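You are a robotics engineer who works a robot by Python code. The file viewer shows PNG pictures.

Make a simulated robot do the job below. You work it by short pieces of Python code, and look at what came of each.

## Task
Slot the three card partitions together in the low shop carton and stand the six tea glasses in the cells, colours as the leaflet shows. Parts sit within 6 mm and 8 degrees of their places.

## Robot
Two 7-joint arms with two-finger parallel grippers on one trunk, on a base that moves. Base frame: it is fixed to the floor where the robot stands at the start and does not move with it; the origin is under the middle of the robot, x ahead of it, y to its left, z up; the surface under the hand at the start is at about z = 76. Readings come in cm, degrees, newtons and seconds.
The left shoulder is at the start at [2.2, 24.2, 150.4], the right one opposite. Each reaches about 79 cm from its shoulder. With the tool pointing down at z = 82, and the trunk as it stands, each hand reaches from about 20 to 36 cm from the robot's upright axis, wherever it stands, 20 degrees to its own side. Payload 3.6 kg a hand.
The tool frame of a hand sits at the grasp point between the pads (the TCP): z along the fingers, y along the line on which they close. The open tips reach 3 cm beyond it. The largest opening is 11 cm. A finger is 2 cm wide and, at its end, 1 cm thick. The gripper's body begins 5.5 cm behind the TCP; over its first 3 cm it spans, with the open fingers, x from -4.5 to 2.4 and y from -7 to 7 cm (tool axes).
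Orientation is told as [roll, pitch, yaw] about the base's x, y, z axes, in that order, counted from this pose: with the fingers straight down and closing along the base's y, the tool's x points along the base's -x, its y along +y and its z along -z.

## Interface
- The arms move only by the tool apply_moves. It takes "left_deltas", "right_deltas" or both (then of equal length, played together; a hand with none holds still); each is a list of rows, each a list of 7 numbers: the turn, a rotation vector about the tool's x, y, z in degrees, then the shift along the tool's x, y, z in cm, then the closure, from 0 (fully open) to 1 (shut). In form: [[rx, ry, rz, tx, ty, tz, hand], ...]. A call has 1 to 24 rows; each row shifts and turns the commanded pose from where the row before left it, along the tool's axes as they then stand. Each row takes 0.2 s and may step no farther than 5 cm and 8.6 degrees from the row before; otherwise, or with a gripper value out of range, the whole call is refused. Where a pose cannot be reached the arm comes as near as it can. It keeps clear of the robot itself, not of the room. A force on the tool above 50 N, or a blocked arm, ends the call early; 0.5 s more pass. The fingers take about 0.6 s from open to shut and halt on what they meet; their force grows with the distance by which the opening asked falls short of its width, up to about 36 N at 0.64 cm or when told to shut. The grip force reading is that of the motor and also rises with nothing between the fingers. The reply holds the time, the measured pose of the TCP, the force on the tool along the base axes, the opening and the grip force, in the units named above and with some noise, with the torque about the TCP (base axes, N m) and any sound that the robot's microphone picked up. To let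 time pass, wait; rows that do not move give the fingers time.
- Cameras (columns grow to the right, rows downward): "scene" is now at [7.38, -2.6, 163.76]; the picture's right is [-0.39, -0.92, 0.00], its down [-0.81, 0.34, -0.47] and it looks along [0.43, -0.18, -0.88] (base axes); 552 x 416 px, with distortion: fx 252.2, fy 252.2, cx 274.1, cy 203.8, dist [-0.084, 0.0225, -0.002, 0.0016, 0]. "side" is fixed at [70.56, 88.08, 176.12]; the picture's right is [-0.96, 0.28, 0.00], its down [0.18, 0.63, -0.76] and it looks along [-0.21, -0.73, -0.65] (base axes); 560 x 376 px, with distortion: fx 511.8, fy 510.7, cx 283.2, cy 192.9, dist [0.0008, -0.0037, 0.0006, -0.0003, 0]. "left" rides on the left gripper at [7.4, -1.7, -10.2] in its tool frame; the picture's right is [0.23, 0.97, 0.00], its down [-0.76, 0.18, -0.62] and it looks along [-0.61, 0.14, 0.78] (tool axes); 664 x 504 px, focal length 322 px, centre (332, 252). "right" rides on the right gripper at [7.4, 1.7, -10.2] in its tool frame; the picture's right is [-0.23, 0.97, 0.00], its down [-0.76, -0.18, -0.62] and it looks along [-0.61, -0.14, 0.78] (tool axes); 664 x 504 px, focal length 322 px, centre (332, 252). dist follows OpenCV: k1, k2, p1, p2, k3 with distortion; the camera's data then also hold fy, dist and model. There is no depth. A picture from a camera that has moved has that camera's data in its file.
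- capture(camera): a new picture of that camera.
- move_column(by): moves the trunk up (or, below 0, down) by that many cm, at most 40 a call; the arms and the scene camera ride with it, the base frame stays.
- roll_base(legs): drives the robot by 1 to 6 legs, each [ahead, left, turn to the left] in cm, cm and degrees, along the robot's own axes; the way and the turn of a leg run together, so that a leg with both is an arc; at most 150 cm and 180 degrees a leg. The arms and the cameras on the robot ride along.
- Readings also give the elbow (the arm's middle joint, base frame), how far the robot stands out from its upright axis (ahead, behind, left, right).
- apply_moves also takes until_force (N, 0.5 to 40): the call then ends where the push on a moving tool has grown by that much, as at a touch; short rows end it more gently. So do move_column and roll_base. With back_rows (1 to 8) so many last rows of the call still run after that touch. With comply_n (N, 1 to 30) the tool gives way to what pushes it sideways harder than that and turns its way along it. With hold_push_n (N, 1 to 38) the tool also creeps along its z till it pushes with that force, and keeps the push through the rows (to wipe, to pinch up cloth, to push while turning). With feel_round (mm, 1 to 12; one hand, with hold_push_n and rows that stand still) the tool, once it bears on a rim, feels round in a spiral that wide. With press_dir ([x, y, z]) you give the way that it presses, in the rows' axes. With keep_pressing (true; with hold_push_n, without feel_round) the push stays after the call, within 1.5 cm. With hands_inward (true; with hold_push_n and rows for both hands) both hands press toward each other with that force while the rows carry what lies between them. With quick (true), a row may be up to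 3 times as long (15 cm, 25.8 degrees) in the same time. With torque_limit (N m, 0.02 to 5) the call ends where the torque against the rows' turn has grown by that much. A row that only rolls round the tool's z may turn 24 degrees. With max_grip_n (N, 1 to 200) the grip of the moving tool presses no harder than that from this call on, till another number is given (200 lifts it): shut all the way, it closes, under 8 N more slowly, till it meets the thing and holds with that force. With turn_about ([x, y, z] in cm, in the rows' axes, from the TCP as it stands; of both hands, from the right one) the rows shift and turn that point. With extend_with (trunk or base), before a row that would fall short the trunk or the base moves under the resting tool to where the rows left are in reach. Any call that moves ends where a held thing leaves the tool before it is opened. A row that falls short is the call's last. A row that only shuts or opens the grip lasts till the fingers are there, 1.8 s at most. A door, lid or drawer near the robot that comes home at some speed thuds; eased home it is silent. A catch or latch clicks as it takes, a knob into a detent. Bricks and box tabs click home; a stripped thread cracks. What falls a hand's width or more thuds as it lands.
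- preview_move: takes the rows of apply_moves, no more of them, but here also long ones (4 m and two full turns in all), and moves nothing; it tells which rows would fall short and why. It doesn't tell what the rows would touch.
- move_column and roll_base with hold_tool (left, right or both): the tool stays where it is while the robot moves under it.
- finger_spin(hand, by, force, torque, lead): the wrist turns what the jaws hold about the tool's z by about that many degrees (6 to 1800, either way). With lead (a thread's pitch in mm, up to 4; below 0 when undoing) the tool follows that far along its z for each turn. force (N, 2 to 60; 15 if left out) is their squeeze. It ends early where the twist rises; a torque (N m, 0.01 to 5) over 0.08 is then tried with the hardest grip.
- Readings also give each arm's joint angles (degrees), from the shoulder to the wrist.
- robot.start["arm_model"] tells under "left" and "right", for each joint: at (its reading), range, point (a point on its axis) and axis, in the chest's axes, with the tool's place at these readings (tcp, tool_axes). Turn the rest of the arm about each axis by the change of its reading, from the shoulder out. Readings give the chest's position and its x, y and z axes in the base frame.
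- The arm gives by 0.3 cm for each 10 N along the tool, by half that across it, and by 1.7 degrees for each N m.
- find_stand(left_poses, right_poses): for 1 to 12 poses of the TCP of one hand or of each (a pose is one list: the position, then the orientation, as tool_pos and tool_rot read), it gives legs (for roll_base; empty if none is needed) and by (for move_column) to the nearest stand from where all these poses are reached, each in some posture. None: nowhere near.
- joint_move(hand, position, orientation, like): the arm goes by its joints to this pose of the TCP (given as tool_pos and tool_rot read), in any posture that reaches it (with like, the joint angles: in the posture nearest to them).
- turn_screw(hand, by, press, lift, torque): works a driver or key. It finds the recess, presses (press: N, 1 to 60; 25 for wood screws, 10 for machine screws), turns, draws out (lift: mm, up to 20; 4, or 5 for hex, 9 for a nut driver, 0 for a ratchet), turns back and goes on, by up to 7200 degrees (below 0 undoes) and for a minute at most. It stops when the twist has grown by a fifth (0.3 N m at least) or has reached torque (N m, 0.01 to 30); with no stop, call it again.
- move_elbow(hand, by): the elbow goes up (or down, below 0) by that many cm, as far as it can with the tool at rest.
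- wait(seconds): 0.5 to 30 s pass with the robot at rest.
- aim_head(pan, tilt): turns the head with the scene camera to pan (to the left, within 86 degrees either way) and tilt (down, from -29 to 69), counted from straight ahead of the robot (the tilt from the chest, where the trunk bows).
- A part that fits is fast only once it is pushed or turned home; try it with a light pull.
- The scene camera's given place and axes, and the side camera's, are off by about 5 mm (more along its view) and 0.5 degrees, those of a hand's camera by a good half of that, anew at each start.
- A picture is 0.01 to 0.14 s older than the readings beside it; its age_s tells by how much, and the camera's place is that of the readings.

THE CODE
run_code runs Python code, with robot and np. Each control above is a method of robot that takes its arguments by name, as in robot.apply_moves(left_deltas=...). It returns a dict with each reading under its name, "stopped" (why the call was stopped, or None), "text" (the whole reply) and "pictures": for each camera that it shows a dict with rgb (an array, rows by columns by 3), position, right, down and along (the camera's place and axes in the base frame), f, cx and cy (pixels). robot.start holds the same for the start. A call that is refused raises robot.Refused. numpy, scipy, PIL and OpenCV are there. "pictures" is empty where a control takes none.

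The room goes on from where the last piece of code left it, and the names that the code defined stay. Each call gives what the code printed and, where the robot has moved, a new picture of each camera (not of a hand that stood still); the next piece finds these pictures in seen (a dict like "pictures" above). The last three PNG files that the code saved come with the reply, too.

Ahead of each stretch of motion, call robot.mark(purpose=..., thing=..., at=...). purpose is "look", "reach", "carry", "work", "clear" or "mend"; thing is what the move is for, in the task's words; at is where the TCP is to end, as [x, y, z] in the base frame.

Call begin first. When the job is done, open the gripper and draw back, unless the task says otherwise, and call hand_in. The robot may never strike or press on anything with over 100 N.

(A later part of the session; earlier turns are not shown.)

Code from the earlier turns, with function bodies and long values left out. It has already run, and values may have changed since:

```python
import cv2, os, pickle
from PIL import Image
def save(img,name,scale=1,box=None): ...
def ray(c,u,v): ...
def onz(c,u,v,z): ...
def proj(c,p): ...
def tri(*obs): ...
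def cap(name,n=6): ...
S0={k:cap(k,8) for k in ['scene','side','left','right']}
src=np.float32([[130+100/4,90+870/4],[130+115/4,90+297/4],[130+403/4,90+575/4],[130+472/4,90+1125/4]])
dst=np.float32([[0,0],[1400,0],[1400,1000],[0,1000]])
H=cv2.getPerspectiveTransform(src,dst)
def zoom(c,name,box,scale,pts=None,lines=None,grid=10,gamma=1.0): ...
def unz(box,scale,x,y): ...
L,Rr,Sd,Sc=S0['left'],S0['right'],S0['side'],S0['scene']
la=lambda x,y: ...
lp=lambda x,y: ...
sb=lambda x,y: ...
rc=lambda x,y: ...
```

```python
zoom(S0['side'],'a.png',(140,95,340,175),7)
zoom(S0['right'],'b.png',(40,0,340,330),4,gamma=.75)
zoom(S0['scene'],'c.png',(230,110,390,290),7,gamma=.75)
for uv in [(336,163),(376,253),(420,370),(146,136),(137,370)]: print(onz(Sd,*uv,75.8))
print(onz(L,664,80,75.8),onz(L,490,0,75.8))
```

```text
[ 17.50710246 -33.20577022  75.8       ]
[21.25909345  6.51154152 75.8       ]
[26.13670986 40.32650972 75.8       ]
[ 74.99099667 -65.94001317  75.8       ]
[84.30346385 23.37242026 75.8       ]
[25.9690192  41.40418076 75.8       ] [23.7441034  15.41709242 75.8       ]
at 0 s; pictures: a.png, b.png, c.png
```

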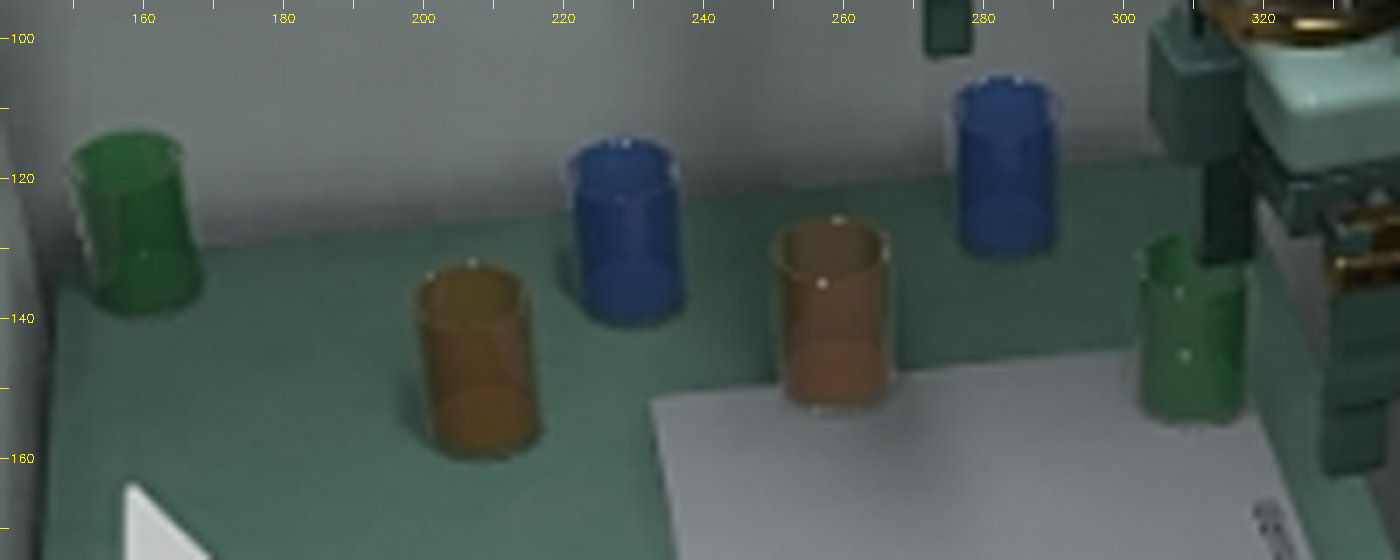

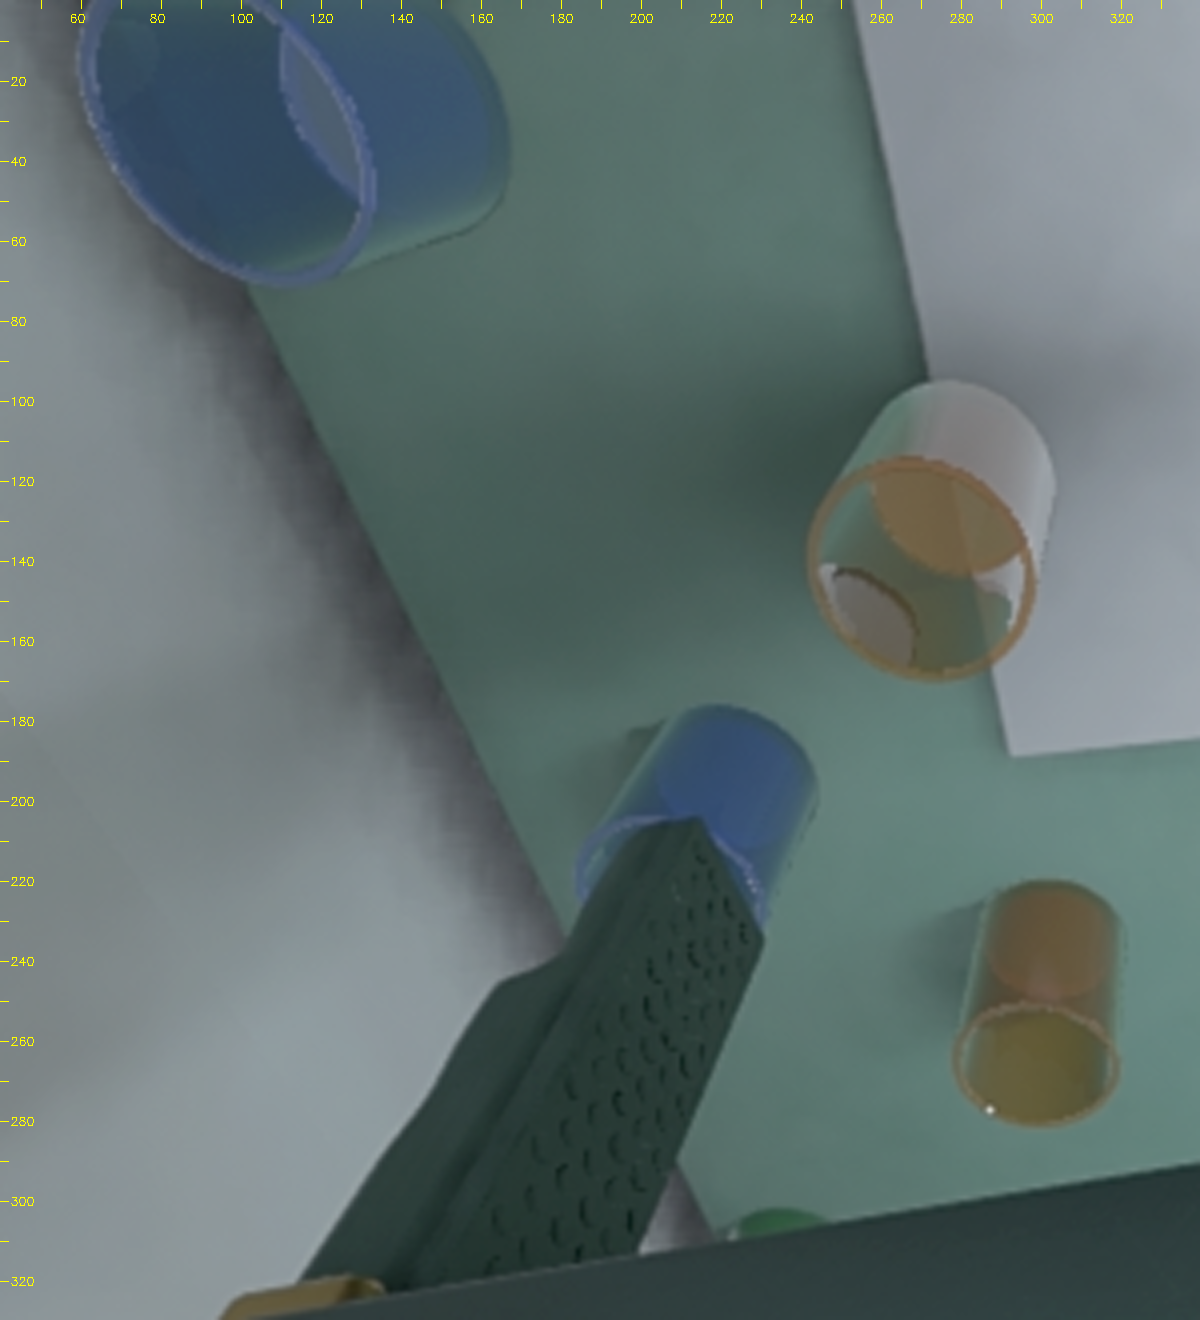

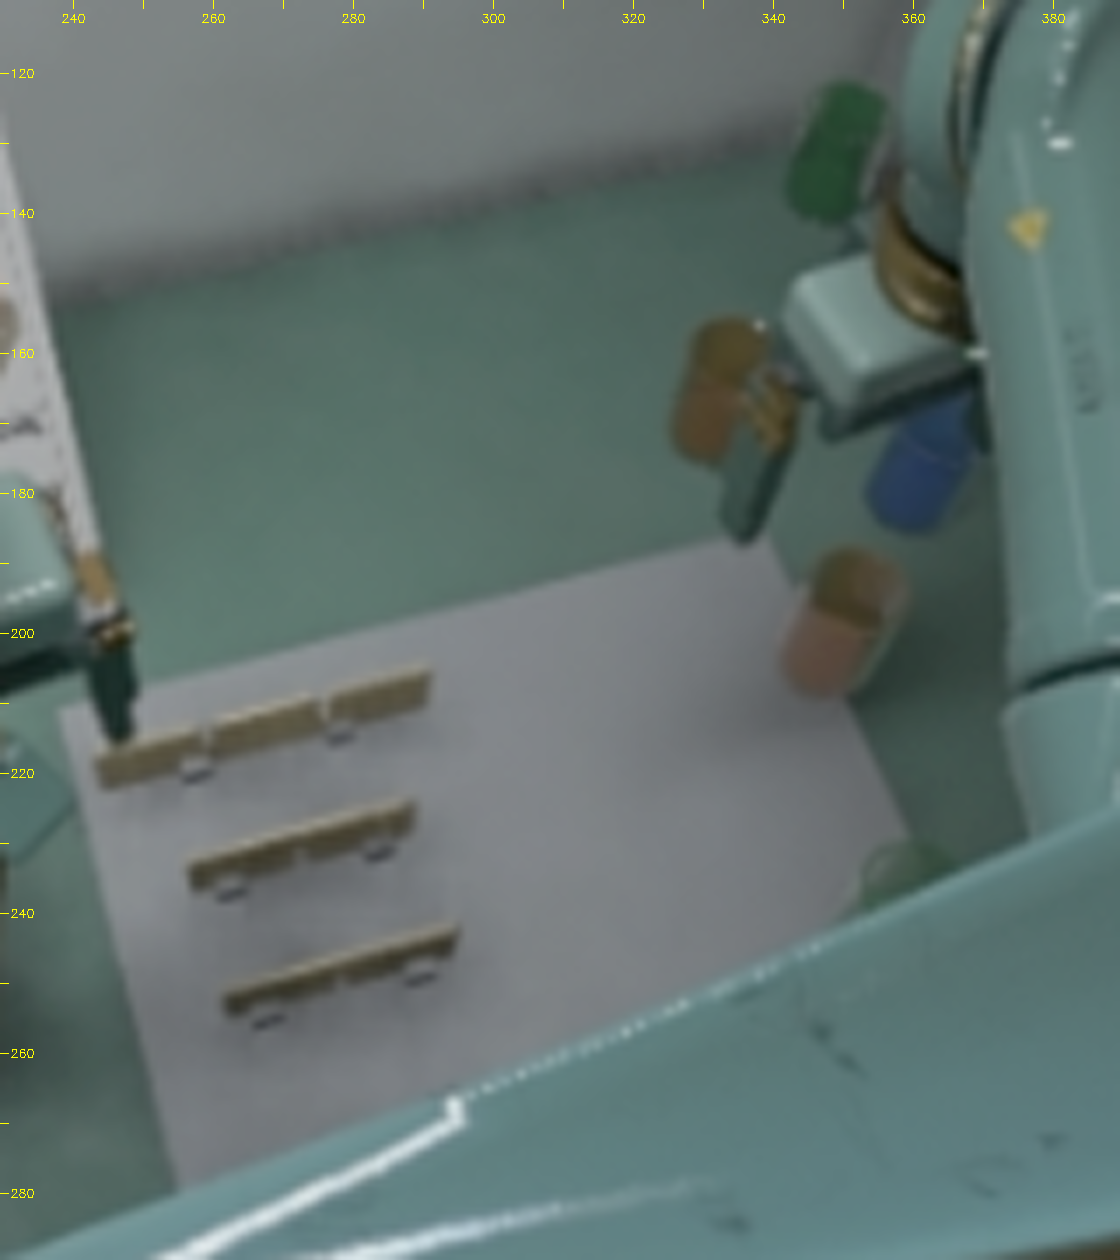

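```python
sa=lambda x,y:(Sd,*unz((140,95),7,x,y))
rb=lambda x,y:(Rr,*unz((40,0),4,x,y))
cc=lambda x,y:(Sc,*unz((230,110),7,x,y))
print('amberA top',tri(sa(832,250),rb(922,568)),tri(sa(832,250),rb(922,568),cc(857,585)))
print('amberA bot',tri(sa(838,378),rb(962,478)))
print('amberB top',tri(sa(472,296),rb(1036,1065)),tri(sa(472,296),rb(1036,1065),cc(730,350)))
print('amberB bot',tri(sa(486,424),rb(1052,938)))
print('blueA bot',tri(sa(633,292),rb(737,778)))
for n,t,b in [('greenFar',sa(128,160),sa(148,281)),('blueA',sa(625,168),sa(633,292)),('blueB',sa(1004,104),sa(1006,226)),('greenNear',sa(1193,262),sa(1193,388)),('amberA',sa(832,250),sa(838,378)),('amberB',sa(472,296),sa(486,424))]:
    print(n,onz(*t,83.3).round(1),onz(*b,76.0).round(1))
print('greenFar',tri(sa(128,160),cc(850,108)),tri(sa(148,281),cc(822,192)))
for p in [rb(807,560),rb(1037,580),rb(910,455),rb(935,682)]: print(onz(*p,83.3))
print('wall/table edge',onz(*rb(250,295),75.8),onz(*rb(565,930),75.8),onz(*rb(715,1235),75.8))
print('board',onz(*rb(1010,757),76.1),onz(*rb(855,0),76.1),onz(*sb(908,480),76.1),onz(*sa(652,398),76.1))
print('leaflet',tri((Sd,130+115/4,90+297/4),(Sc,70+637/4,100+95/4)),tri((Sd,130+100/4,90+870/4),(Sc,70+132/4,100+210/4)),tri((Sd,130+403/4,90+575/4),(L,237,204)))
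```

```text
amberA top (array([ 39.23, -46.69,  83.62]), [0.41, 0.41]) (array([ 39.24, -46.96,  83.68]), [0.3, 0.61, 0.46])
amberA bot (array([ 39.21, -46.58,  76.48]), [0.39, 0.39])
amberB top (array([ 55.82, -48.91,  82.73]), [0.3, 0.3]) (array([ 55.89, -49.06,  82.81]), [0.14, 0.48, 0.36])
amberB bot (array([ 55.84, -48.88,  75.5 ]), [0.31, 0.31])
blueA bot (array([ 46.96, -57.44,  75.63]), [0.37, 0.37])
greenFar [ 69.9 -64.5  83.3] [ 70. -65.  76.]
blueA [ 47.2 -57.1  83.3] [ 47.3 -57.4  76. ]
blueB [ 28.2 -57.6  83.3] [ 28.  -57.9  76. ]
greenNear [ 23.7 -41.9  83.3] [ 23.4 -42.1  76. ]
amberA [ 39.4 -47.6  83.3] [ 39.4 -47.5  76. ]
amberB [ 56.1 -48.5  83.3] [ 56.1 -48.6  76. ]
greenFar (array([ 70.01, -66.09,  82.54]), [0.21, 0.21]) (array([ 70.02, -66.24,  75.17]), [0.03, 0.03])
[ 38.12663321 -49.21378846  83.3       ]
[ 39.86948996 -43.90445856  83.3       ]
[ 36.39495232 -45.92362296  83.3       ]
[ 41.8281013  -47.24488846  83.3       ]
wall/table edge [ 30.21391086 -63.53149868  75.8       ] [ 50.8956819  -65.91689277  75.8       ] [ 67.53665409 -67.89439422  75.8       ]
board [ 47.74495048 -47.80284314  76.1       ] [ 28.05856937 -45.4064298   76.1       ] [25.22007163 -3.46773311 76.1       ] [ 48.22001175 -48.3056677   76.1       ]
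leaflet (array([ 71.97, -13.41, 101.64]), [0.06, 0.06]) (array([ 76.85,  28.7 , 101.81]), [0.03, 0.03]) (array([ 56.69, -10.98,  76.07]), [0.01, 0.01])
at 0 s; pictures: none, as the robot has not moved
```

```python
def circ(c,r,n=48):
    t=np.linspace(0,2*np.pi,n+1); return np.stack([c[0]+r*np.cos(t),c[1]+r*np.sin(t),np.full(n+1,c[2])],1)
zoom(Sd,'a.png',(300,0,560,376),3,lines=[circ((0,0,76),12),circ((0,0,0),27),np.array([[0,0,0],[0,0,150]])],pts=[(0,0,z) for z in range(0,151,10)],gamma=.7)
zoom(Sd,'b.png',(0,0,320,376),3,gamma=.8)
zoom(Sc,'c.png',(276,0,552,260),4,gamma=.7)
pp=[[46.15,-15.8,82,0,0,83.4],[32.2,-15,82,0,0,83.4],[43.8,10.5,82,0,0,67.4],[45,13.4,82,0,0,-22.6]]
gl=[[56,-48.6,84,0,0,0],[47,-57.4,84,0,0,0],[28,-57.6,84,0,0,0],[23.5,-42,84,0,0,0],[49.1,15.1,84,0,0,22.4],[49.1,15.1,94,0,0,22.4]]
for name,ps in [('part',pp),('gl',gl),('both',pp+gl),('far',[[69,-64,84,0,-45,-50]]),('far+cell',[[69,-64,84,0,-45,-50],[40,11,84,0,-45,22]]),('all',pp+gl+[[69,-64,84,0,-45,-50]])]:
    r=robot.find_stand(right_poses=ps); print(name,r if not isinstance(r,dict) else r.get('text'))
r=robot.find_stand(left_poses=[[46.15,-15.8,82,0,0,-96.6],[32.2,-15,82,0,0,-96.6],[43.8,10.5,82,0,0,-112.6],[45,13.4,82,0,0,-22.6]]);print(r)
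```

```text
part legs: [[-7.5, 7.5, 0.0]]
by: -50.0
gl legs: [[0.0, 0.0, 30.0]]
by: -40.0
both legs: [[0.0, -7.5, 0.0], [0.0, 0.0, 30.0]]
by: -30.0
far legs: [[7.5, -7.5, 0.0], [0.0, 0.0, 15.0]]
by: -40.0
far+cell legs: [[0.0, -15.0, 0.0], [0.0, 0.0, 15.0]]
by: -40.0
all legs: [[0.0, -7.5, 0.0], [0.0, 0.0, 30.0]]
by: -30.0
{'stopped': None, 'text': 'legs: [[0.0, 0.0, -15.0]]\nby: -40.0', 'legs': [[0.0, 0.0, -15.0]], 'by': -40.0, 'pictures': {}}
at 0 s; pictures: scene, side, a.png, b.png, c.png
```

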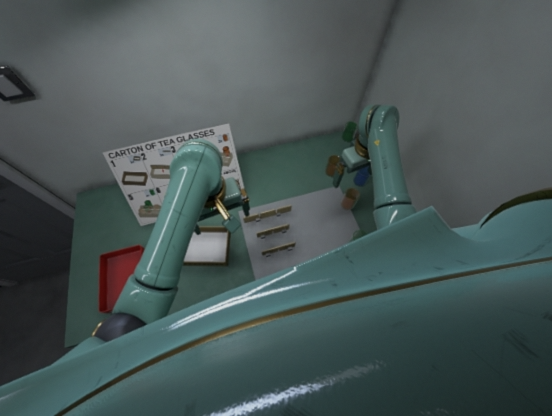

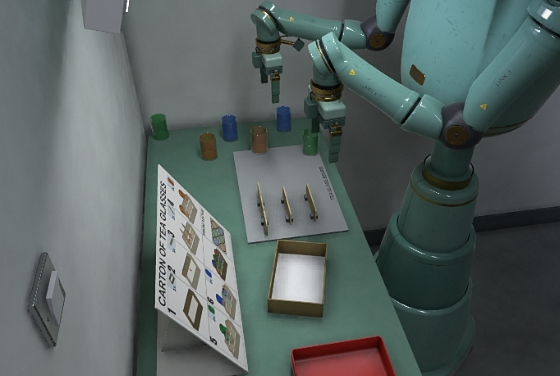

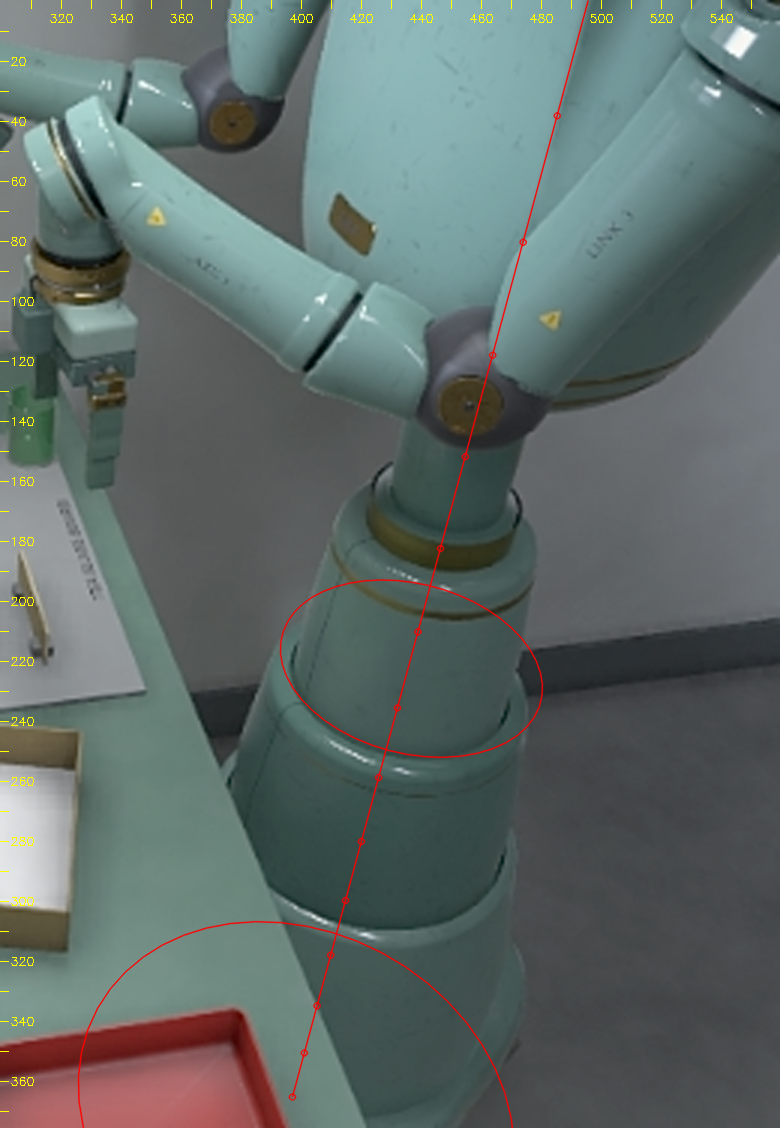

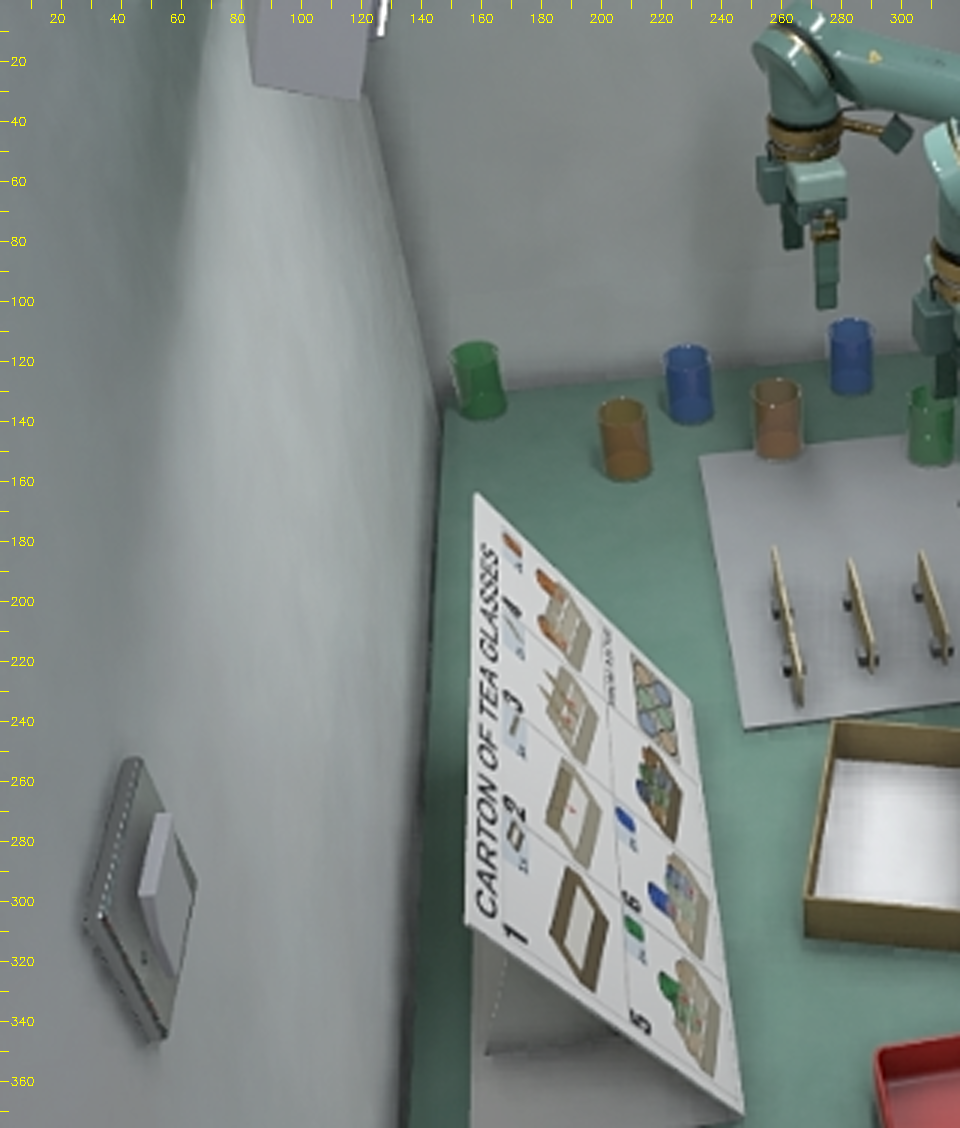

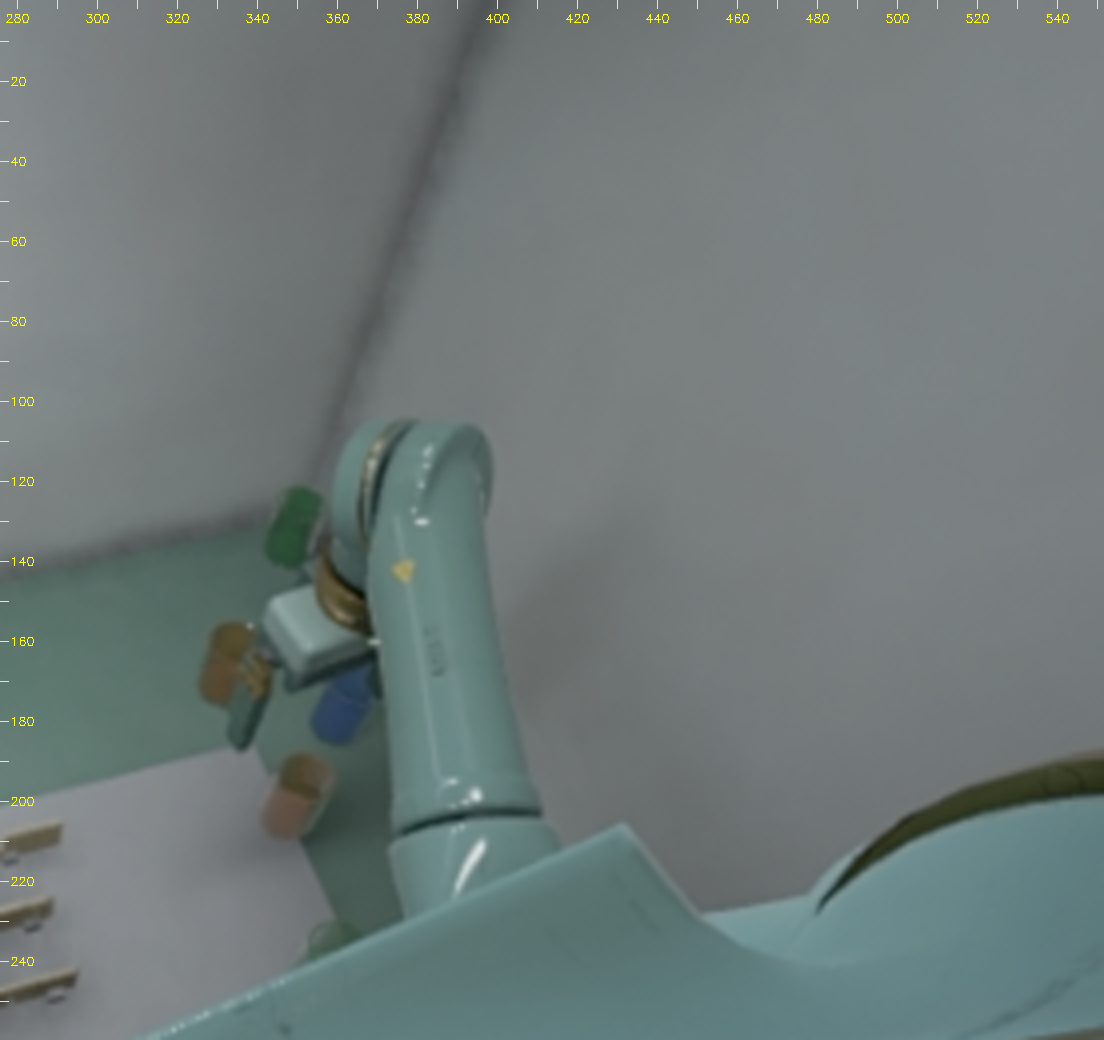

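```python
from scipy.spatial.transform import Rotation as Ro
from scipy.optimize import least_squares
def hor(c,u,v):
    o,d=ray(c,u,v); return o[:2],d[:2]/np.linalg.norm(d[:2])
o1,d1=hor(Sd,130,60);o2,d2=hor(Sc,380,45)
t=np.linalg.solve(np.c_[d1,-d2],o2-o1);print('corner',o1+t[0]*d1)
print('skirt',onz(Sd,300+530/3,695/3,0),onz(Sd,300+775/3,660/3,0),onz(Sd,300+215/3,737/3,0))
AM=robot.start['arm_model']
R0=np.diag([-1.,1,-1])
def rpy2R(r): return Ro.from_euler('xyz',r,degrees=True).as_matrix()@R0
def R2rpy(R): return Ro.from_matrix(R@R0.T).as_euler('xyz',degrees=True)
def fk(h,q,chest=(0.14,0,150.41),CA=np.eye(3)):
    m=AM[h]; Rm=np.eye(3);t=np.zeros(3);pts=[]
    for i in range(7):
        p=np.array(m['point'][i]);a=np.array(m['axis'][i]);a=a/np.linalg.norm(a)
        pts.append(Rm@p+t)
        Ri=Ro.from_rotvec(a*np.radians(q[i]-m['at'][i])).as_matrix()
        t=t+Rm@(p-Ri@p);Rm=Rm@Ri
    tcp=Rm@np.array(m['tcp'])+t; Rt=Rm@np.array(m['tool_axes']).T
    return CA@tcp+chest,CA@Rt,(CA@np.array(pts).T).T+chest
def ik(h,p,rpy,q0,chest,CA,w=0.003):
    Rg=rpy2R(rpy);rg=np.array(AM[h]['range'])
    def f(q):
        t,Rt,_=fk(h,q,chest,CA)
        return np.r_[t-p,Ro.from_matrix(Rt@Rg.T).as_rotvec()*30,w*(q-q0)]
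    s=least_squares(f,np.clip(q0,rg[:,0]+3.1,rg[:,1]-3.1),bounds=(rg[:,0]+3,rg[:,1]-3))
    return s.x,np.linalg.norm(s.fun[:6])
def Rz(a): return Ro.from_euler('z',a,degrees=True).as_matrix()
C=np.array([43.8,10.5]);ya=-22.6
U=Rz(ya)[:2,1];W=Rz(ya)[:2,0]
cell=lambda i,j:C+6.3*i*U+3.15*j*W
tests={'long83':[46.15,-15.8,82,0,0,83.4],'s83':[32.2,-15,82,0,0,83.4],'putlong67':[43.8,10.5,82,0,0,67.4],'long-96':[46.15,-15.8,82,0,0,-96.6],'s-96':[32.2,-15,82,0,0,-96.6],'putlong-112':[43.8,10.5,82,0,0,-112.6],'puts':[45,13.4,82,0,0,-22.6],
 'amberB':[56,-48.6,84,0,0,0],'blueA':[47,-57.4,84,0,0,-40],'blueB':[28,-57.6,84,0,0,-40],'greenN':[23.5,-42,84,0,0,-20],'cellBL':[*cell(1,1),84,0,0,22.4],'cellBLup':[*cell(1,1),94,0,0,22.4],'far45':[69,-64,84,0,-45,-50],'far35':[69,-64,84,0,-35,-50],'putfar':[*cell(0,-1),84,0,-45,22.4]}
for stand in [(3,-6,28,-30)]:
    ch=np.array([stand[0],stand[1],150.4+stand[3]]);CA=Rz(stand[2])
    for k,v in tests.items():
        q0=np.array(AM['right']['at']);q0[6]-=v[5]-stand[2]
        q,e=ik('right',np.array(v[:3]),v[3:],q0,ch,CA)
        pts=fk('right',q,ch,CA)[2]
        print(k,q.round(0),round(e,2),'elbow',pts[3].round(0),'d',np.linalg.norm(pts[5]-pts[1]).round(1))
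```

```text
corner [ 75.14751803 -71.77121529]
skirt [-68.60628301 -54.362706     0.        ] [-112.15725688  -50.22774074    0.        ] [-15.95233377 -59.98827661   0.        ]
long83 [  4.  17.  -3. 115. 131. 157.  67.] 0.0 elbow [ 24. -32.  91.] d 37.3
s83 [-16.  14. -13. 137. 119. 161.  75.] 0.0 elbow [ 14. -35.  90.] d 27.7
putlong67 [ 25. -20. -12.  79. 115. 137. 105.] 0.0 elbow [ 24. -10.  95.] d 50.1
long-96 [ 26. -20.  48. 111.  75. 161. 169.] 8.92 elbow [ 25. -12.  94.] d 38.7
s-96 [ -0. -20.  40. 128.  94. 161. 169.] 15.3 elbow [ 14. -18.  90.] d 31.5
putlong-112 [ 49. -20.  66.  83.  67. 161. 169.] 32.53 elbow [ 33.  -8. 102.] d 48.9
puts [ 28. -20. -10.  82.  96. 161. 169.] 6.53 elbow [25. -9. 96.] d 49.3
amberB [  3.  36.  40.  83. 154. 138. 117.] 0.0 elbow [ 28. -43.  97.] d 48.9
blueA [-15.  35.  58.  88. 160. 138. 147.] 0.0 elbow [ 21. -46.  97.] d 47.1
blueB [-34.  10.  78. 114. 161. 144. 131.] 0.0 elbow [  5. -41.  95.] d 37.7
greenN [-42. -10.  61. 141. 161. 138. 131.] 0.99 elbow [ -3. -33.  96.] d 25.6
cellBL [ 42. -20. -10.  55. 128. 125. 161.] 0.0 elbow [ 30.  -6. 101.] d 55.8
cellBLup [ 48. -20. -12.  66. 107. 157. 138.] 0.0 elbow [ 31.  -5. 103.] d 53.6
far45 [ 43.  29.  81.  50. 128.  48. 169.] 0.01 elbow [ 40. -33. 102.] d 56.9
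far35 [ 45.  35.  78.  41. 124.  59. 169.] 0.02 elbow [ 41. -36. 104.] d 58.3
putfar [ -4. -20. -23. 110. 123.  86. 169.] 4.51 elbow [ 11. -16.  91.] d 39.4
at 0 s; pictures: none, as the robot has not moved
```

```python
import time
def rod(a,th):
    K=np.array([[0,-a[2],a[1]],[a[2],0,-a[0]],[-a[1],a[0],0]]);return np.eye(3)+np.sin(th)*K+(1-np.cos(th))*K@K
AX={h:[np.array(a)/np.linalg.norm(a) for a in AM[h]['axis']] for h in AM}
PT={h:np.array(AM[h]['point']) for h in AM}
def fk(h,q,chest=(0.14,0,150.41),CA=np.eye(3)):
    m=AM[h]; Rm=np.eye(3);t=np.zeros(3);pts=[]
    for i in range(7):
        p=PT[h][i]; pts.append(Rm@p+t)
        Ri=rod(AX[h][i],np.radians(q[i]-m['at'][i]))
        t=t+Rm@(p-Ri@p);Rm=Rm@Ri
    return CA@(Rm@np.array(m['tcp'])+t)+chest,CA@Rm@np.array(m['tool_axes']).T,(CA@np.array(pts).T).T+chest
def ikm(h,v,q0,chest,CA):
    Rg=rpy2R(v[3:]);rg=np.array(AM[h]['range']);p=np.array(v[:3])
    def f(q):
        t,Rt,_=fk(h,q,chest,CA);mg=np.minimum(q-rg[:,0],rg[:,1]-q)
        return np.r_[t-p,(Rt-Rg).ravel()*20,0.02*np.maximum(0,25-mg),0.0005*(q-q0)]
    s=least_squares(f,q0,method='lm',max_nfev=600)
    q=s.x;return q,np.linalg.norm(s.fun[:12]),np.minimum(q-rg[:,0],rg[:,1]-q).min()
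tests={'long':[46.15,-15.8,82,0,0,83.4],'longup':[46.15,-15.8,90,0,0,83.4],'s':[32.2,-17,82,0,0,83.4],'sup':[32.2,-17,89,0,0,83.4],'putlong':[43.8,10.5,81,0,0,67.4],'puts':[47,12.6,81,0,0,157.4],
 'amberB':[56,-48.6,84,0,0,10],'blueA':[47,-57.4,84,0,0,-7],'blueBup':[28,-57.6,93,0,0,-7],'greenN':[23.5,-42,84,0,0,10],'greenNup':[23.5,-42,90,0,0,10],'cellBL':[*cell(1,1),84,0,0,22.4],'cellBLup':[*cell(1,1),93,0,0,22.4],'cellFL':[*cell(1,-1),84,0,0,22.4],'cellFLup':[*cell(1,-1),93,0,0,22.4],'cellFRup':[*cell(-1,-1),93,0,0,22.4],'cellFL112':[*cell(1,-1),93,0,0,112.4],'far45':[68.6,-63.5,84,0,-45,-45],'putfar':[*cell(0,-1),84,0,-45,22.4],'putfar67':[*cell(0,-1),84,0,-45,67.4]}
t0=time.time()
for stand in [(2,-5,28,-25),(2,0,20,-27),(2,-5,28,-30),(1,-7.5,35,-25)]:
    ch=np.array([stand[0],stand[1],150.4+stand[3]]);CA=Rz(stand[2]);print(stand)
    for k,v in tests.items():
        q0=np.array(AM['right']['at']);q0[6]-=v[5]-stand[2]
        q,e,mg=ikm('right',v,q0,ch,CA)
        pts=fk('right',q,ch,CA)[2]
        print('  ',k,q.round(0).astype(int),round(e,2),'mg',round(mg),'elb',pts[3].round(0),'d',np.linalg.norm(pts[5]-pts[1]).round(1))
print(time.time()-t0)
```

```text
(2, -5, 28, -25)
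   long [  2   8   5 106 135 139  69] 0.0 mg 25 elb [ 20. -28.  95.] d 40.7
   longup [  8  30 -10 117 149 154  83] 0.02 mg 10 elb [ 28. -36.  99.] d 36.4
   s [-23   2   0 129 131 136  75] 0.01 mg 15 elb [  7. -31.  96.] d 31.0
   sup [-14  33 -15 141 147 150 100] 0.03 mg 3 elb [ 19. -41.  99.] d 25.9
   putlong [ 27  -8 -26  70 144 120 126] 0.01 mg 15 elb [ 27. -13.  99.] d 52.5
   puts [ 34 -12 -20  56 145 112  37] 0.01 mg 11 elb [ 29. -10. 102.] d 55.8
   amberB [ 15  27  51  71 139 127  98] 0.0 mg 25 elb [ 30. -35. 100.] d 52.1
   blueA [  4  27  68  78 139 131  99] 0.0 mg 25 elb [ 25. -39.  99.] d 50.5
   blueBup [-35  15  81 115 153 158  89] 0.03 mg 6 elb [  6. -43. 101.] d 37.2
   greenN [-24 -19  70 133 145 137  81] 0.04 mg 4 elb [  2. -24.  97.] d 29.2
   greenNup [-37 -10  65 143 150 150  89] 0.03 mg 1 elb [ -2. -31. 100.] d 24.9
   cellBL [ 42 -18  -8  46 136 111 168] 0.04 mg 4 elb [ 30.  -6. 105.] d 57.4
   cellBLup [ 45 -13 -20  61 133 138 158] 0.02 mg 10 elb [ 32.  -7. 106.] d 54.6
   cellFL [ 35 -22 -15  54 133 116 171] 0.04 mg 1 elb [ 26.  -6. 104.] d 56.0
   cellFLup [ 40 -17 -25  68 128 143 161] 0.02 mg 6 elb [ 29.  -6. 105.] d 53.1
   cellFRup [ 33  11 -45 105 140 164 165] 0.04 mg 0 elb [ 33. -20. 101.] d 41.3
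   cellFL112 [ 44 -11 -35  68 144 140  81] 0.01 mg 12 elb [ 32.  -8. 105.] d 53.1
   far45 [ 55  39 125  31 104  21 157] 0.09 mg 15 elb [ 41. -36. 111.] d 59.4
   putfar [ -8 -27 -16  96 120  60 185] 0.07 mg -13 elb [  7. -13.  98.] d 44.5
   putfar67 [ -2  -9 -14 101 172  72 129] 0.05 mg -8 elb [ 14. -20.  95.] d 42.7
(2, 0, 20, -27)
   long [  6  15  -2 105 140 142  67] 0.01 mg 22 elb [ 21. -27.  94.] d 41.2
   longup [ 14  33 -14 114 152 157  76] 0.02 mg 7 elb [ 26. -34.  98.] d 37.5
   s [-19  16  -4 130 140 141  76] 0.01 mg 14 elb [  9. -32.  94.] d 30.5
   sup [ -9  37 -13 141 151 154  91] 0.03 mg 3 elb [ 17. -39.  98.] d 25.9
   putlong [ 27  -6 -30  75 143 127 119] 0.01 mg 17 elb [ 26. -12.  97.] d 51.1
   puts [ 33 -11 -26  62 145 119  30] 0.01 mg 12 elb [ 27.  -9. 100.] d 54.4
   amberB [ 27  31  43  58 139 122  97] 0.0 mg 25 elb [ 31. -34. 102.] d 55.2
   blueA [ 15  34  58  65 139 127  99] 0.0 mg 25 elb [ 26. -38. 100.] d 53.7
   blueBup [-32  29  74 107 154 159  88] 0.03 mg 5 elb [  6. -43. 101.] d 40.6
   greenN [-27  -4  62 130 145 146  81] 0.02 mg 14 elb [  0. -27.  95.] d 30.8
   greenNup [-38   7  61 138 153 156  90] 0.03 mg 6 elb [ -2. -34.  98.] d 27.2
   cellBL [ 40 -17 -19  53 140 119 162] 0.03 mg 6 elb [ 29.  -5. 103.] d 56.2
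   cellBLup [ 47 -11 -30  65 139 143 155] 0.01 mg 12 elb [ 32.  -7. 104.] d 53.7
   cellFL [ 33 -19 -25  62 135 125 165] 0.03 mg 4 elb [ 25.  -5. 101.] d 54.3
   cellFLup [ 43 -12 -37  73 136 151 159] 0.02 mg 11 elb [ 30.  -7. 103.] d 51.7
   cellFRup [ 37  14 -49 108 145 166 163] 0.04 mg -2 elb [ 33. -20. 100.] d 40.1
   cellFL112 [ 45  -9 -42  73 145 147  75] 0.01 mg 14 elb [ 31.  -7. 104.] d 51.7
   far45 [ 55  41 111  14  90  24 180] 2.18 mg -8 elb [ 36. -38. 110.] d 60.3
   putfar [-11 -23 -21 103 127  65 176] 0.05 mg -4 elb [  5. -10.  95.] d 41.9
   putfar67 [ -3 -14 -11 105 171  83 114] 0.04 mg -7 elb [ 10. -14.  93.] d 41.1
(2, -5, 28, -30)
   long [  4  24  -6 113 145 149  79] 0.02 mg 15 elb [ 25. -34.  92.] d 37.9
   longup [ 15  40 -15 121 157 161  88] 0.03 mg 3 elb [ 32. -38.  97.] d 34.5
   s [-17  27 -12 138 144 146  96] 0.02 mg 6 elb [ 17. -40.  93.] d 27.3
   sup [ -3  44 -21 147 156 158 109] 0.04 mg -3 elb [ 26. -43.  97.] d 22.8
   putlong [ 30  -4 -30  78 142 134 122] 0.01 mg 19 elb [ 29. -14.  95.] d 50.3
   puts [ 36  -8 -25  65 144 127  33] 0.01 mg 15 elb [ 30. -11.  97.] d 53.7
   amberB [ 11  32  45  79 140 141  96] 0.0 mg 23 elb [ 30. -39.  96.] d 50.2
   blueA [ -3  32  63  84 141 144  98] 0.01 mg 20 elb [ 24. -42.  95.] d 48.4
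   blueBup [-44  20  84 119 160 164  92] 0.03 mg 0 elb [  4. -46. 100.] d 35.7
   greenN [-35 -11  65 141 149 148  87] 0.03 mg 3 elb [ -1. -30.  94.] d 25.5
   greenNup [-45  -1  67 149 157 160  94] 0.04 mg -5 elb [ -3. -37.  98.] d 21.9
   cellBL [ 43 -16 -15  56 135 126 163] 0.03 mg 7 elb [ 30.  -7. 100.] d 55.7
   cellBLup [ 51  -8 -29  66 138 150 157] 0.01 mg 14 elb [ 35.  -8. 103.] d 53.6
   cellFL [ 37 -19 -21  63 130 131 165] 0.03 mg 4 elb [27. -6. 99.] d 54.2
   cellFLup [ 48 -10 -36  72 135 156 161] 0.02 mg 8 elb [ 33.  -8. 102.] d 52.1
   cellFRup [ 43  15 -51 108 147 172 169] 0.05 mg -8 elb [ 38. -20.  99.] d 40.0
   cellFL112 [ 51  -7 -41  72 147 151  79] 0.01 mg 13 elb [ 34.  -8. 103.] d 52.1
   far45 [ 57  32 104  47 122  37 147] 0.0 mg 25 elb [ 42. -32. 106.] d 57.3
   putfar [ -5 -21 -24 104 118  77 182] 0.06 mg -10 elb [  9. -14.  92.] d 41.6
   putfar67 [  0 -10 -15 109 166  84 129] 0.04 mg -2 elb [ 15. -19.  90.] d 39.6
(1, -7.5, 35, -25)
   long [ -1   9   9 109 136 139  73] 0.0 mg 25 elb [ 21. -29.  95.] d 39.8
   longup [  3  31  -4 119 150 154  86] 0.02 mg 10 elb [ 29. -37.  99.] d 35.5
   s [-25   2   2 131 133 134  81] 0.01 mg 13 elb [  9. -33.  96.] d 30.5
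   sup [-17  32 -11 142 147 150 104] 0.03 mg 2 elb [ 21. -42.  99.] d 25.2
   putlong [ 27  -5 -21  71 143 121 128] 0.01 mg 18 elb [ 28. -13.  99.] d 52.3
   puts [ 34  -9 -15  57 144 113  38] 0.01 mg 14 elb [ 29. -10. 102.] d 55.5
   amberB [  9  26  58  77 139 130  98] 0.0 mg 25 elb [ 30. -36.  99.] d 50.7
   blueA [ -2  25  75  82 139 133  98] 0.0 mg 25 elb [ 25. -39.  98.] d 49.1
   blueBup [-37   8  88 118 154 158  88] 0.03 mg 6 elb [  6. -43. 101.] d 36.1
   greenN [-17 -26  82 135 143 137  75] 0.04 mg -3 elb [  3. -22.  97.] d 28.4
   greenNup [-36 -18  72 145 150 149  87] 0.04 mg -1 elb [ -1. -30. 100.] d 23.9
   cellBL [ 42 -16   0  48 132 111 168] 0.03 mg 4 elb [ 30.  -6. 105.] d 57.2
   cellBLup [ 45 -11 -14  63 129 139 157] 0.02 mg 12 elb [ 32.  -7. 106.] d 54.3
   cellFL [ 36 -20  -8  55 130 116 171] 0.04 mg 1 elb [ 26.  -6. 104.] d 55.9
   cellFLup [ 41 -15 -19  68 125 144 160] 0.02 mg 8 elb [ 29.  -7. 104.] d 53.0
   cellFRup [ 32  14 -40 105 139 165 167] 0.04 mg -1 elb [ 34. -20. 100.] d 41.1
   cellFL112 [ 44  -7 -31  68 143 141  82] 0.01 mg 16 elb [ 32.  -8. 105.] d 53.0
   far45 [ 49  37 117  42 125  29 147] 0.0 mg 25 elb [ 42. -34. 109.] d 58.1
   putfar [ -5 -26 -12  96 118  62 189] 0.08 mg -17 elb [  8. -14.  98.] d 44.7
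   putfar67 [ -1  -7 -12 102 171  71 135] 0.05 mg -7 elb [ 16. -21.  94.] d 42.5
1.1282103061676025
at 0 s; pictures: none, as the robot has not moved
```

```python
from scipy.spatial.transform import Slerp
ST=dict(robot.start); GR={'left':0.,'right':0.}
VIEWS=[dict(name='start',st=dict(ST),cams=S0)]
def upd(r,show=True,h=None):
    for k,v in r.items():
        if k!='pictures': ST[k]=v
    if show:
        if h is None: print(r['text'])
        else:
            print('t',r.get('time'),'stopped',r['stopped'],*[f"{k}={r.get(h+'_'+k)}" for k in ['tool_pos','tool_rot','force','moment','width','gripper_force','joint angles','elbow']])
            ex=[l for l in r['text'].split('\n') if not l.startswith(('left_','right_','time','trunk tr','robot x','stands','chest','head'))]
            if ex: print(ex)
    return r
def pose(h): return np.array(ST[h+'_tool_pos'],float),rpy2R(ST[h+'_tool_rot'])
def dense(h,wps,blend=3.,start=None):
    p,R=pose(h) if start is None else start
    Ps=[p];Rs=[R];Gs=[GR[h]]
    for w in wps:
        Ps.append(np.array(w[0],float))
        Rs.append(Rs[-1] if w[1] is None else (w[1] if np.ndim(w[1])==2 else rpy2R(w[1])))
        Gs.append(Gs[-1] if len(w)<3 or w[2] is None else w[2])
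    Q=Ro.from_matrix(Rs);Ps=np.array(Ps)
    seg=[max(np.linalg.norm(Ps[i+1]-Ps[i]),np.degrees((Q[i].inv()*Q[i+1]).magnitude())*5/8.6,1e-3) for i in range(len(wps))]
    s=np.r_[0,np.cumsum(seg)];sl=Slerp(s,Q)
    lin=lambda x:np.array([np.interp(x,s,Ps[:,k]) for k in range(3)])
    def at(x):
        x=min(max(x,0),s[-1]);pp=lin(x)
        for i in range(1,len(s)-1):
            b=min(blend,seg[i-1]*.45,seg[i]*.45)
            if abs(x-s[i])<b:
                t=(x-s[i]+b)/(2*b);pp=(1-t)**2*lin(s[i]-b)+2*t*(1-t)*Ps[i]+t*t*lin(s[i]+b)
        return pp,sl(x).as_matrix(),float(np.interp(x,s,Gs))
    return at,s[-1]
def mkrows(h,wps,step=4.5,n=None,blend=3.,start=None):
    at,Ls=dense(h,wps,blend,start)
    def prof(n):
        v=np.ones(n)
        if n>=6: v[0]=v[-1]=.4;v[1]=v[-2]=.8
        elif n>=3: v[0]=v[-1]=.6
        return v
    if n is None:
        n=1
        while Ls/prof(n).sum()>step: n+=1
    v=prof(n);xs=np.r_[0,np.cumsum(v)]/v.sum()*Ls
    rows=[];p0,Ra,_=at(0)
    for x in xs[1:]:
        p1,Rb,g=at(x)
        rows.append([*np.degrees(Ro.from_matrix(Ra.T@Rb).as_rotvec()),*(Ra.T@(p1-p0)),g]);p0,Ra=p1,Rb
    return [[float(a) for a in r] for r in rows]
def prev(h,rows):
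    r=robot.preview_move(**{h+'_deltas':rows});print(len(rows),'rows:',r['text']);return r
def run(h,rows,**kw):
    for i in range(0,len(rows),24):
        r=robot.apply_moves(**{h+'_deltas':rows[i:i+24]},**kw);GR[h]=rows[i:i+24][-1][6];upd(r,True,h)
        if r['stopped']: break
    return r
def go(h,wps,step=4.5,n=None,blend=3.,still=0,**kw):
    rows=mkrows(h,wps,step,n,blend);rows+=[[0,0,0,0,0,0,rows[-1][6]]]*still
    return run(h,rows,**kw)
def view(name,cams=('right','left'),n=5):
    v=dict(name=name,st=dict(ST),cams={k:cap(k,n) for k in cams});VIEWS.append(v);return v['cams']
clo=lambda w:1-w/11.
robot.mark(purpose='reach',thing='long card partition',at=[46.15,-15.8,81.4])
r=upd(robot.roll_base(legs=[[1.5,-1,24]]))
V1=view('rolled',('right','left','side','scene'))
```

```text
time: 2.6
left_tool_pos: [33.68, 13.27, 111.67]
left_tool_rot: [0.0, 0.1, 24.1]
left_force: [-0.4, -0.3, 0.1]
left_moment: [-0.04, -0.03, -0.04]
left_width: 11.0
left_gripper_force: 0.0
left_joint angles: [21.7, -4.8, -43.3, 93.8, 71.6, -147.2, 106.6]
left_elbow: [7.71, 23.6, 122.46]
right_tool_pos: [51.53, -22.04, 104.4]
right_tool_rot: [0.1, 0.1, 24.1]
right_force: [-0.6, 0.0, 0.0]
right_moment: [0.03, 0.01, 0.0]
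right_width: 11.0
right_gripper_force: 0.0
right_joint angles: [10.0, 7.0, 21.4, 90.1, 137.6, 127.3, 113.0]
right_elbow: [22.82, -23.02, 120.61]
trunk travel left (down, up): [-61.7, 14.6]
robot x, y, heading: [1.9, -0.82, 24.1]
stands out: [42.4, 30.1, 30.1, 46.9]
chest position: [2.14, -0.67, 150.34]
chest axes: [[0.9126, 0.4087, -0.0056], [-0.4087, 0.9127, 0.0007], [0.0054, 0.0017, 1.0]]
head pan, tilt: [-23.0, 62.0]
at 3 s; pictures: scene, right, left, side
```

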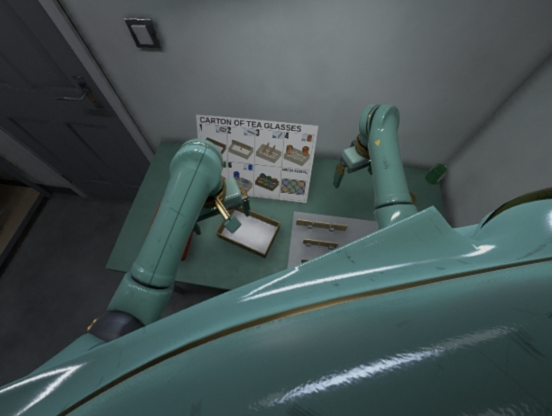

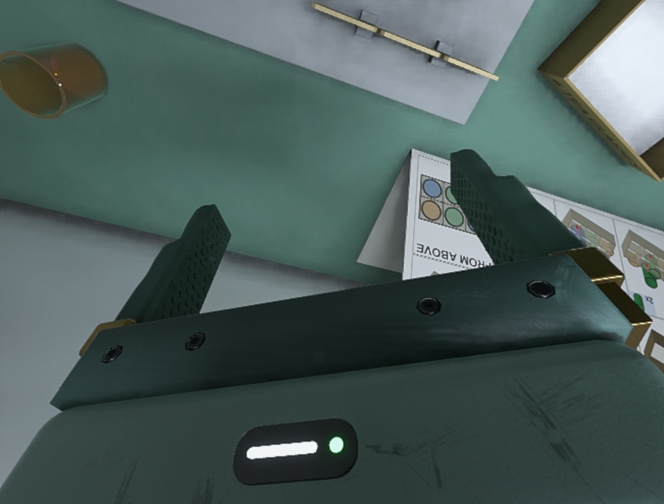

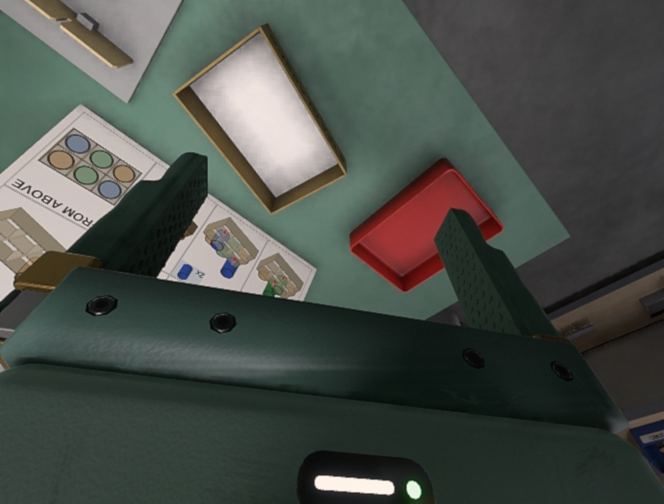

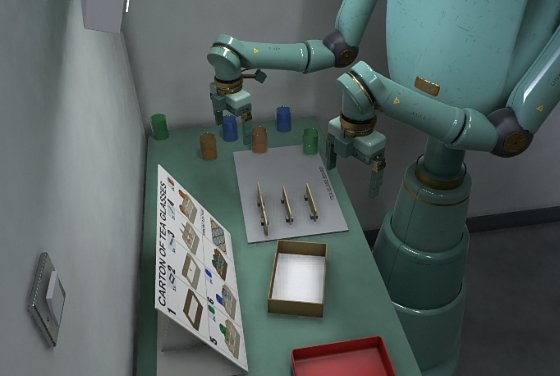

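```python
rl=mkrows('left',[([35,36,101],[0,-28,-68])])
rr=mkrows('right',[([46.15,-15.8,94],[0,0,83.4],clo(3.6))],n=len(rl))
pv=robot.preview_move(left_deltas=rl,right_deltas=rr);print(len(rl),pv['text'],{k:v for k,v in pv.items() if k!='text'})
save(V1['scene']['rgb'],'a.png',9,(185,105,330,215))
```

```text
14 every row is in reach {'stopped': None, 'every row is in reach': '', 'pictures': {}}
at 3 s; pictures: scene, side, a.png
```

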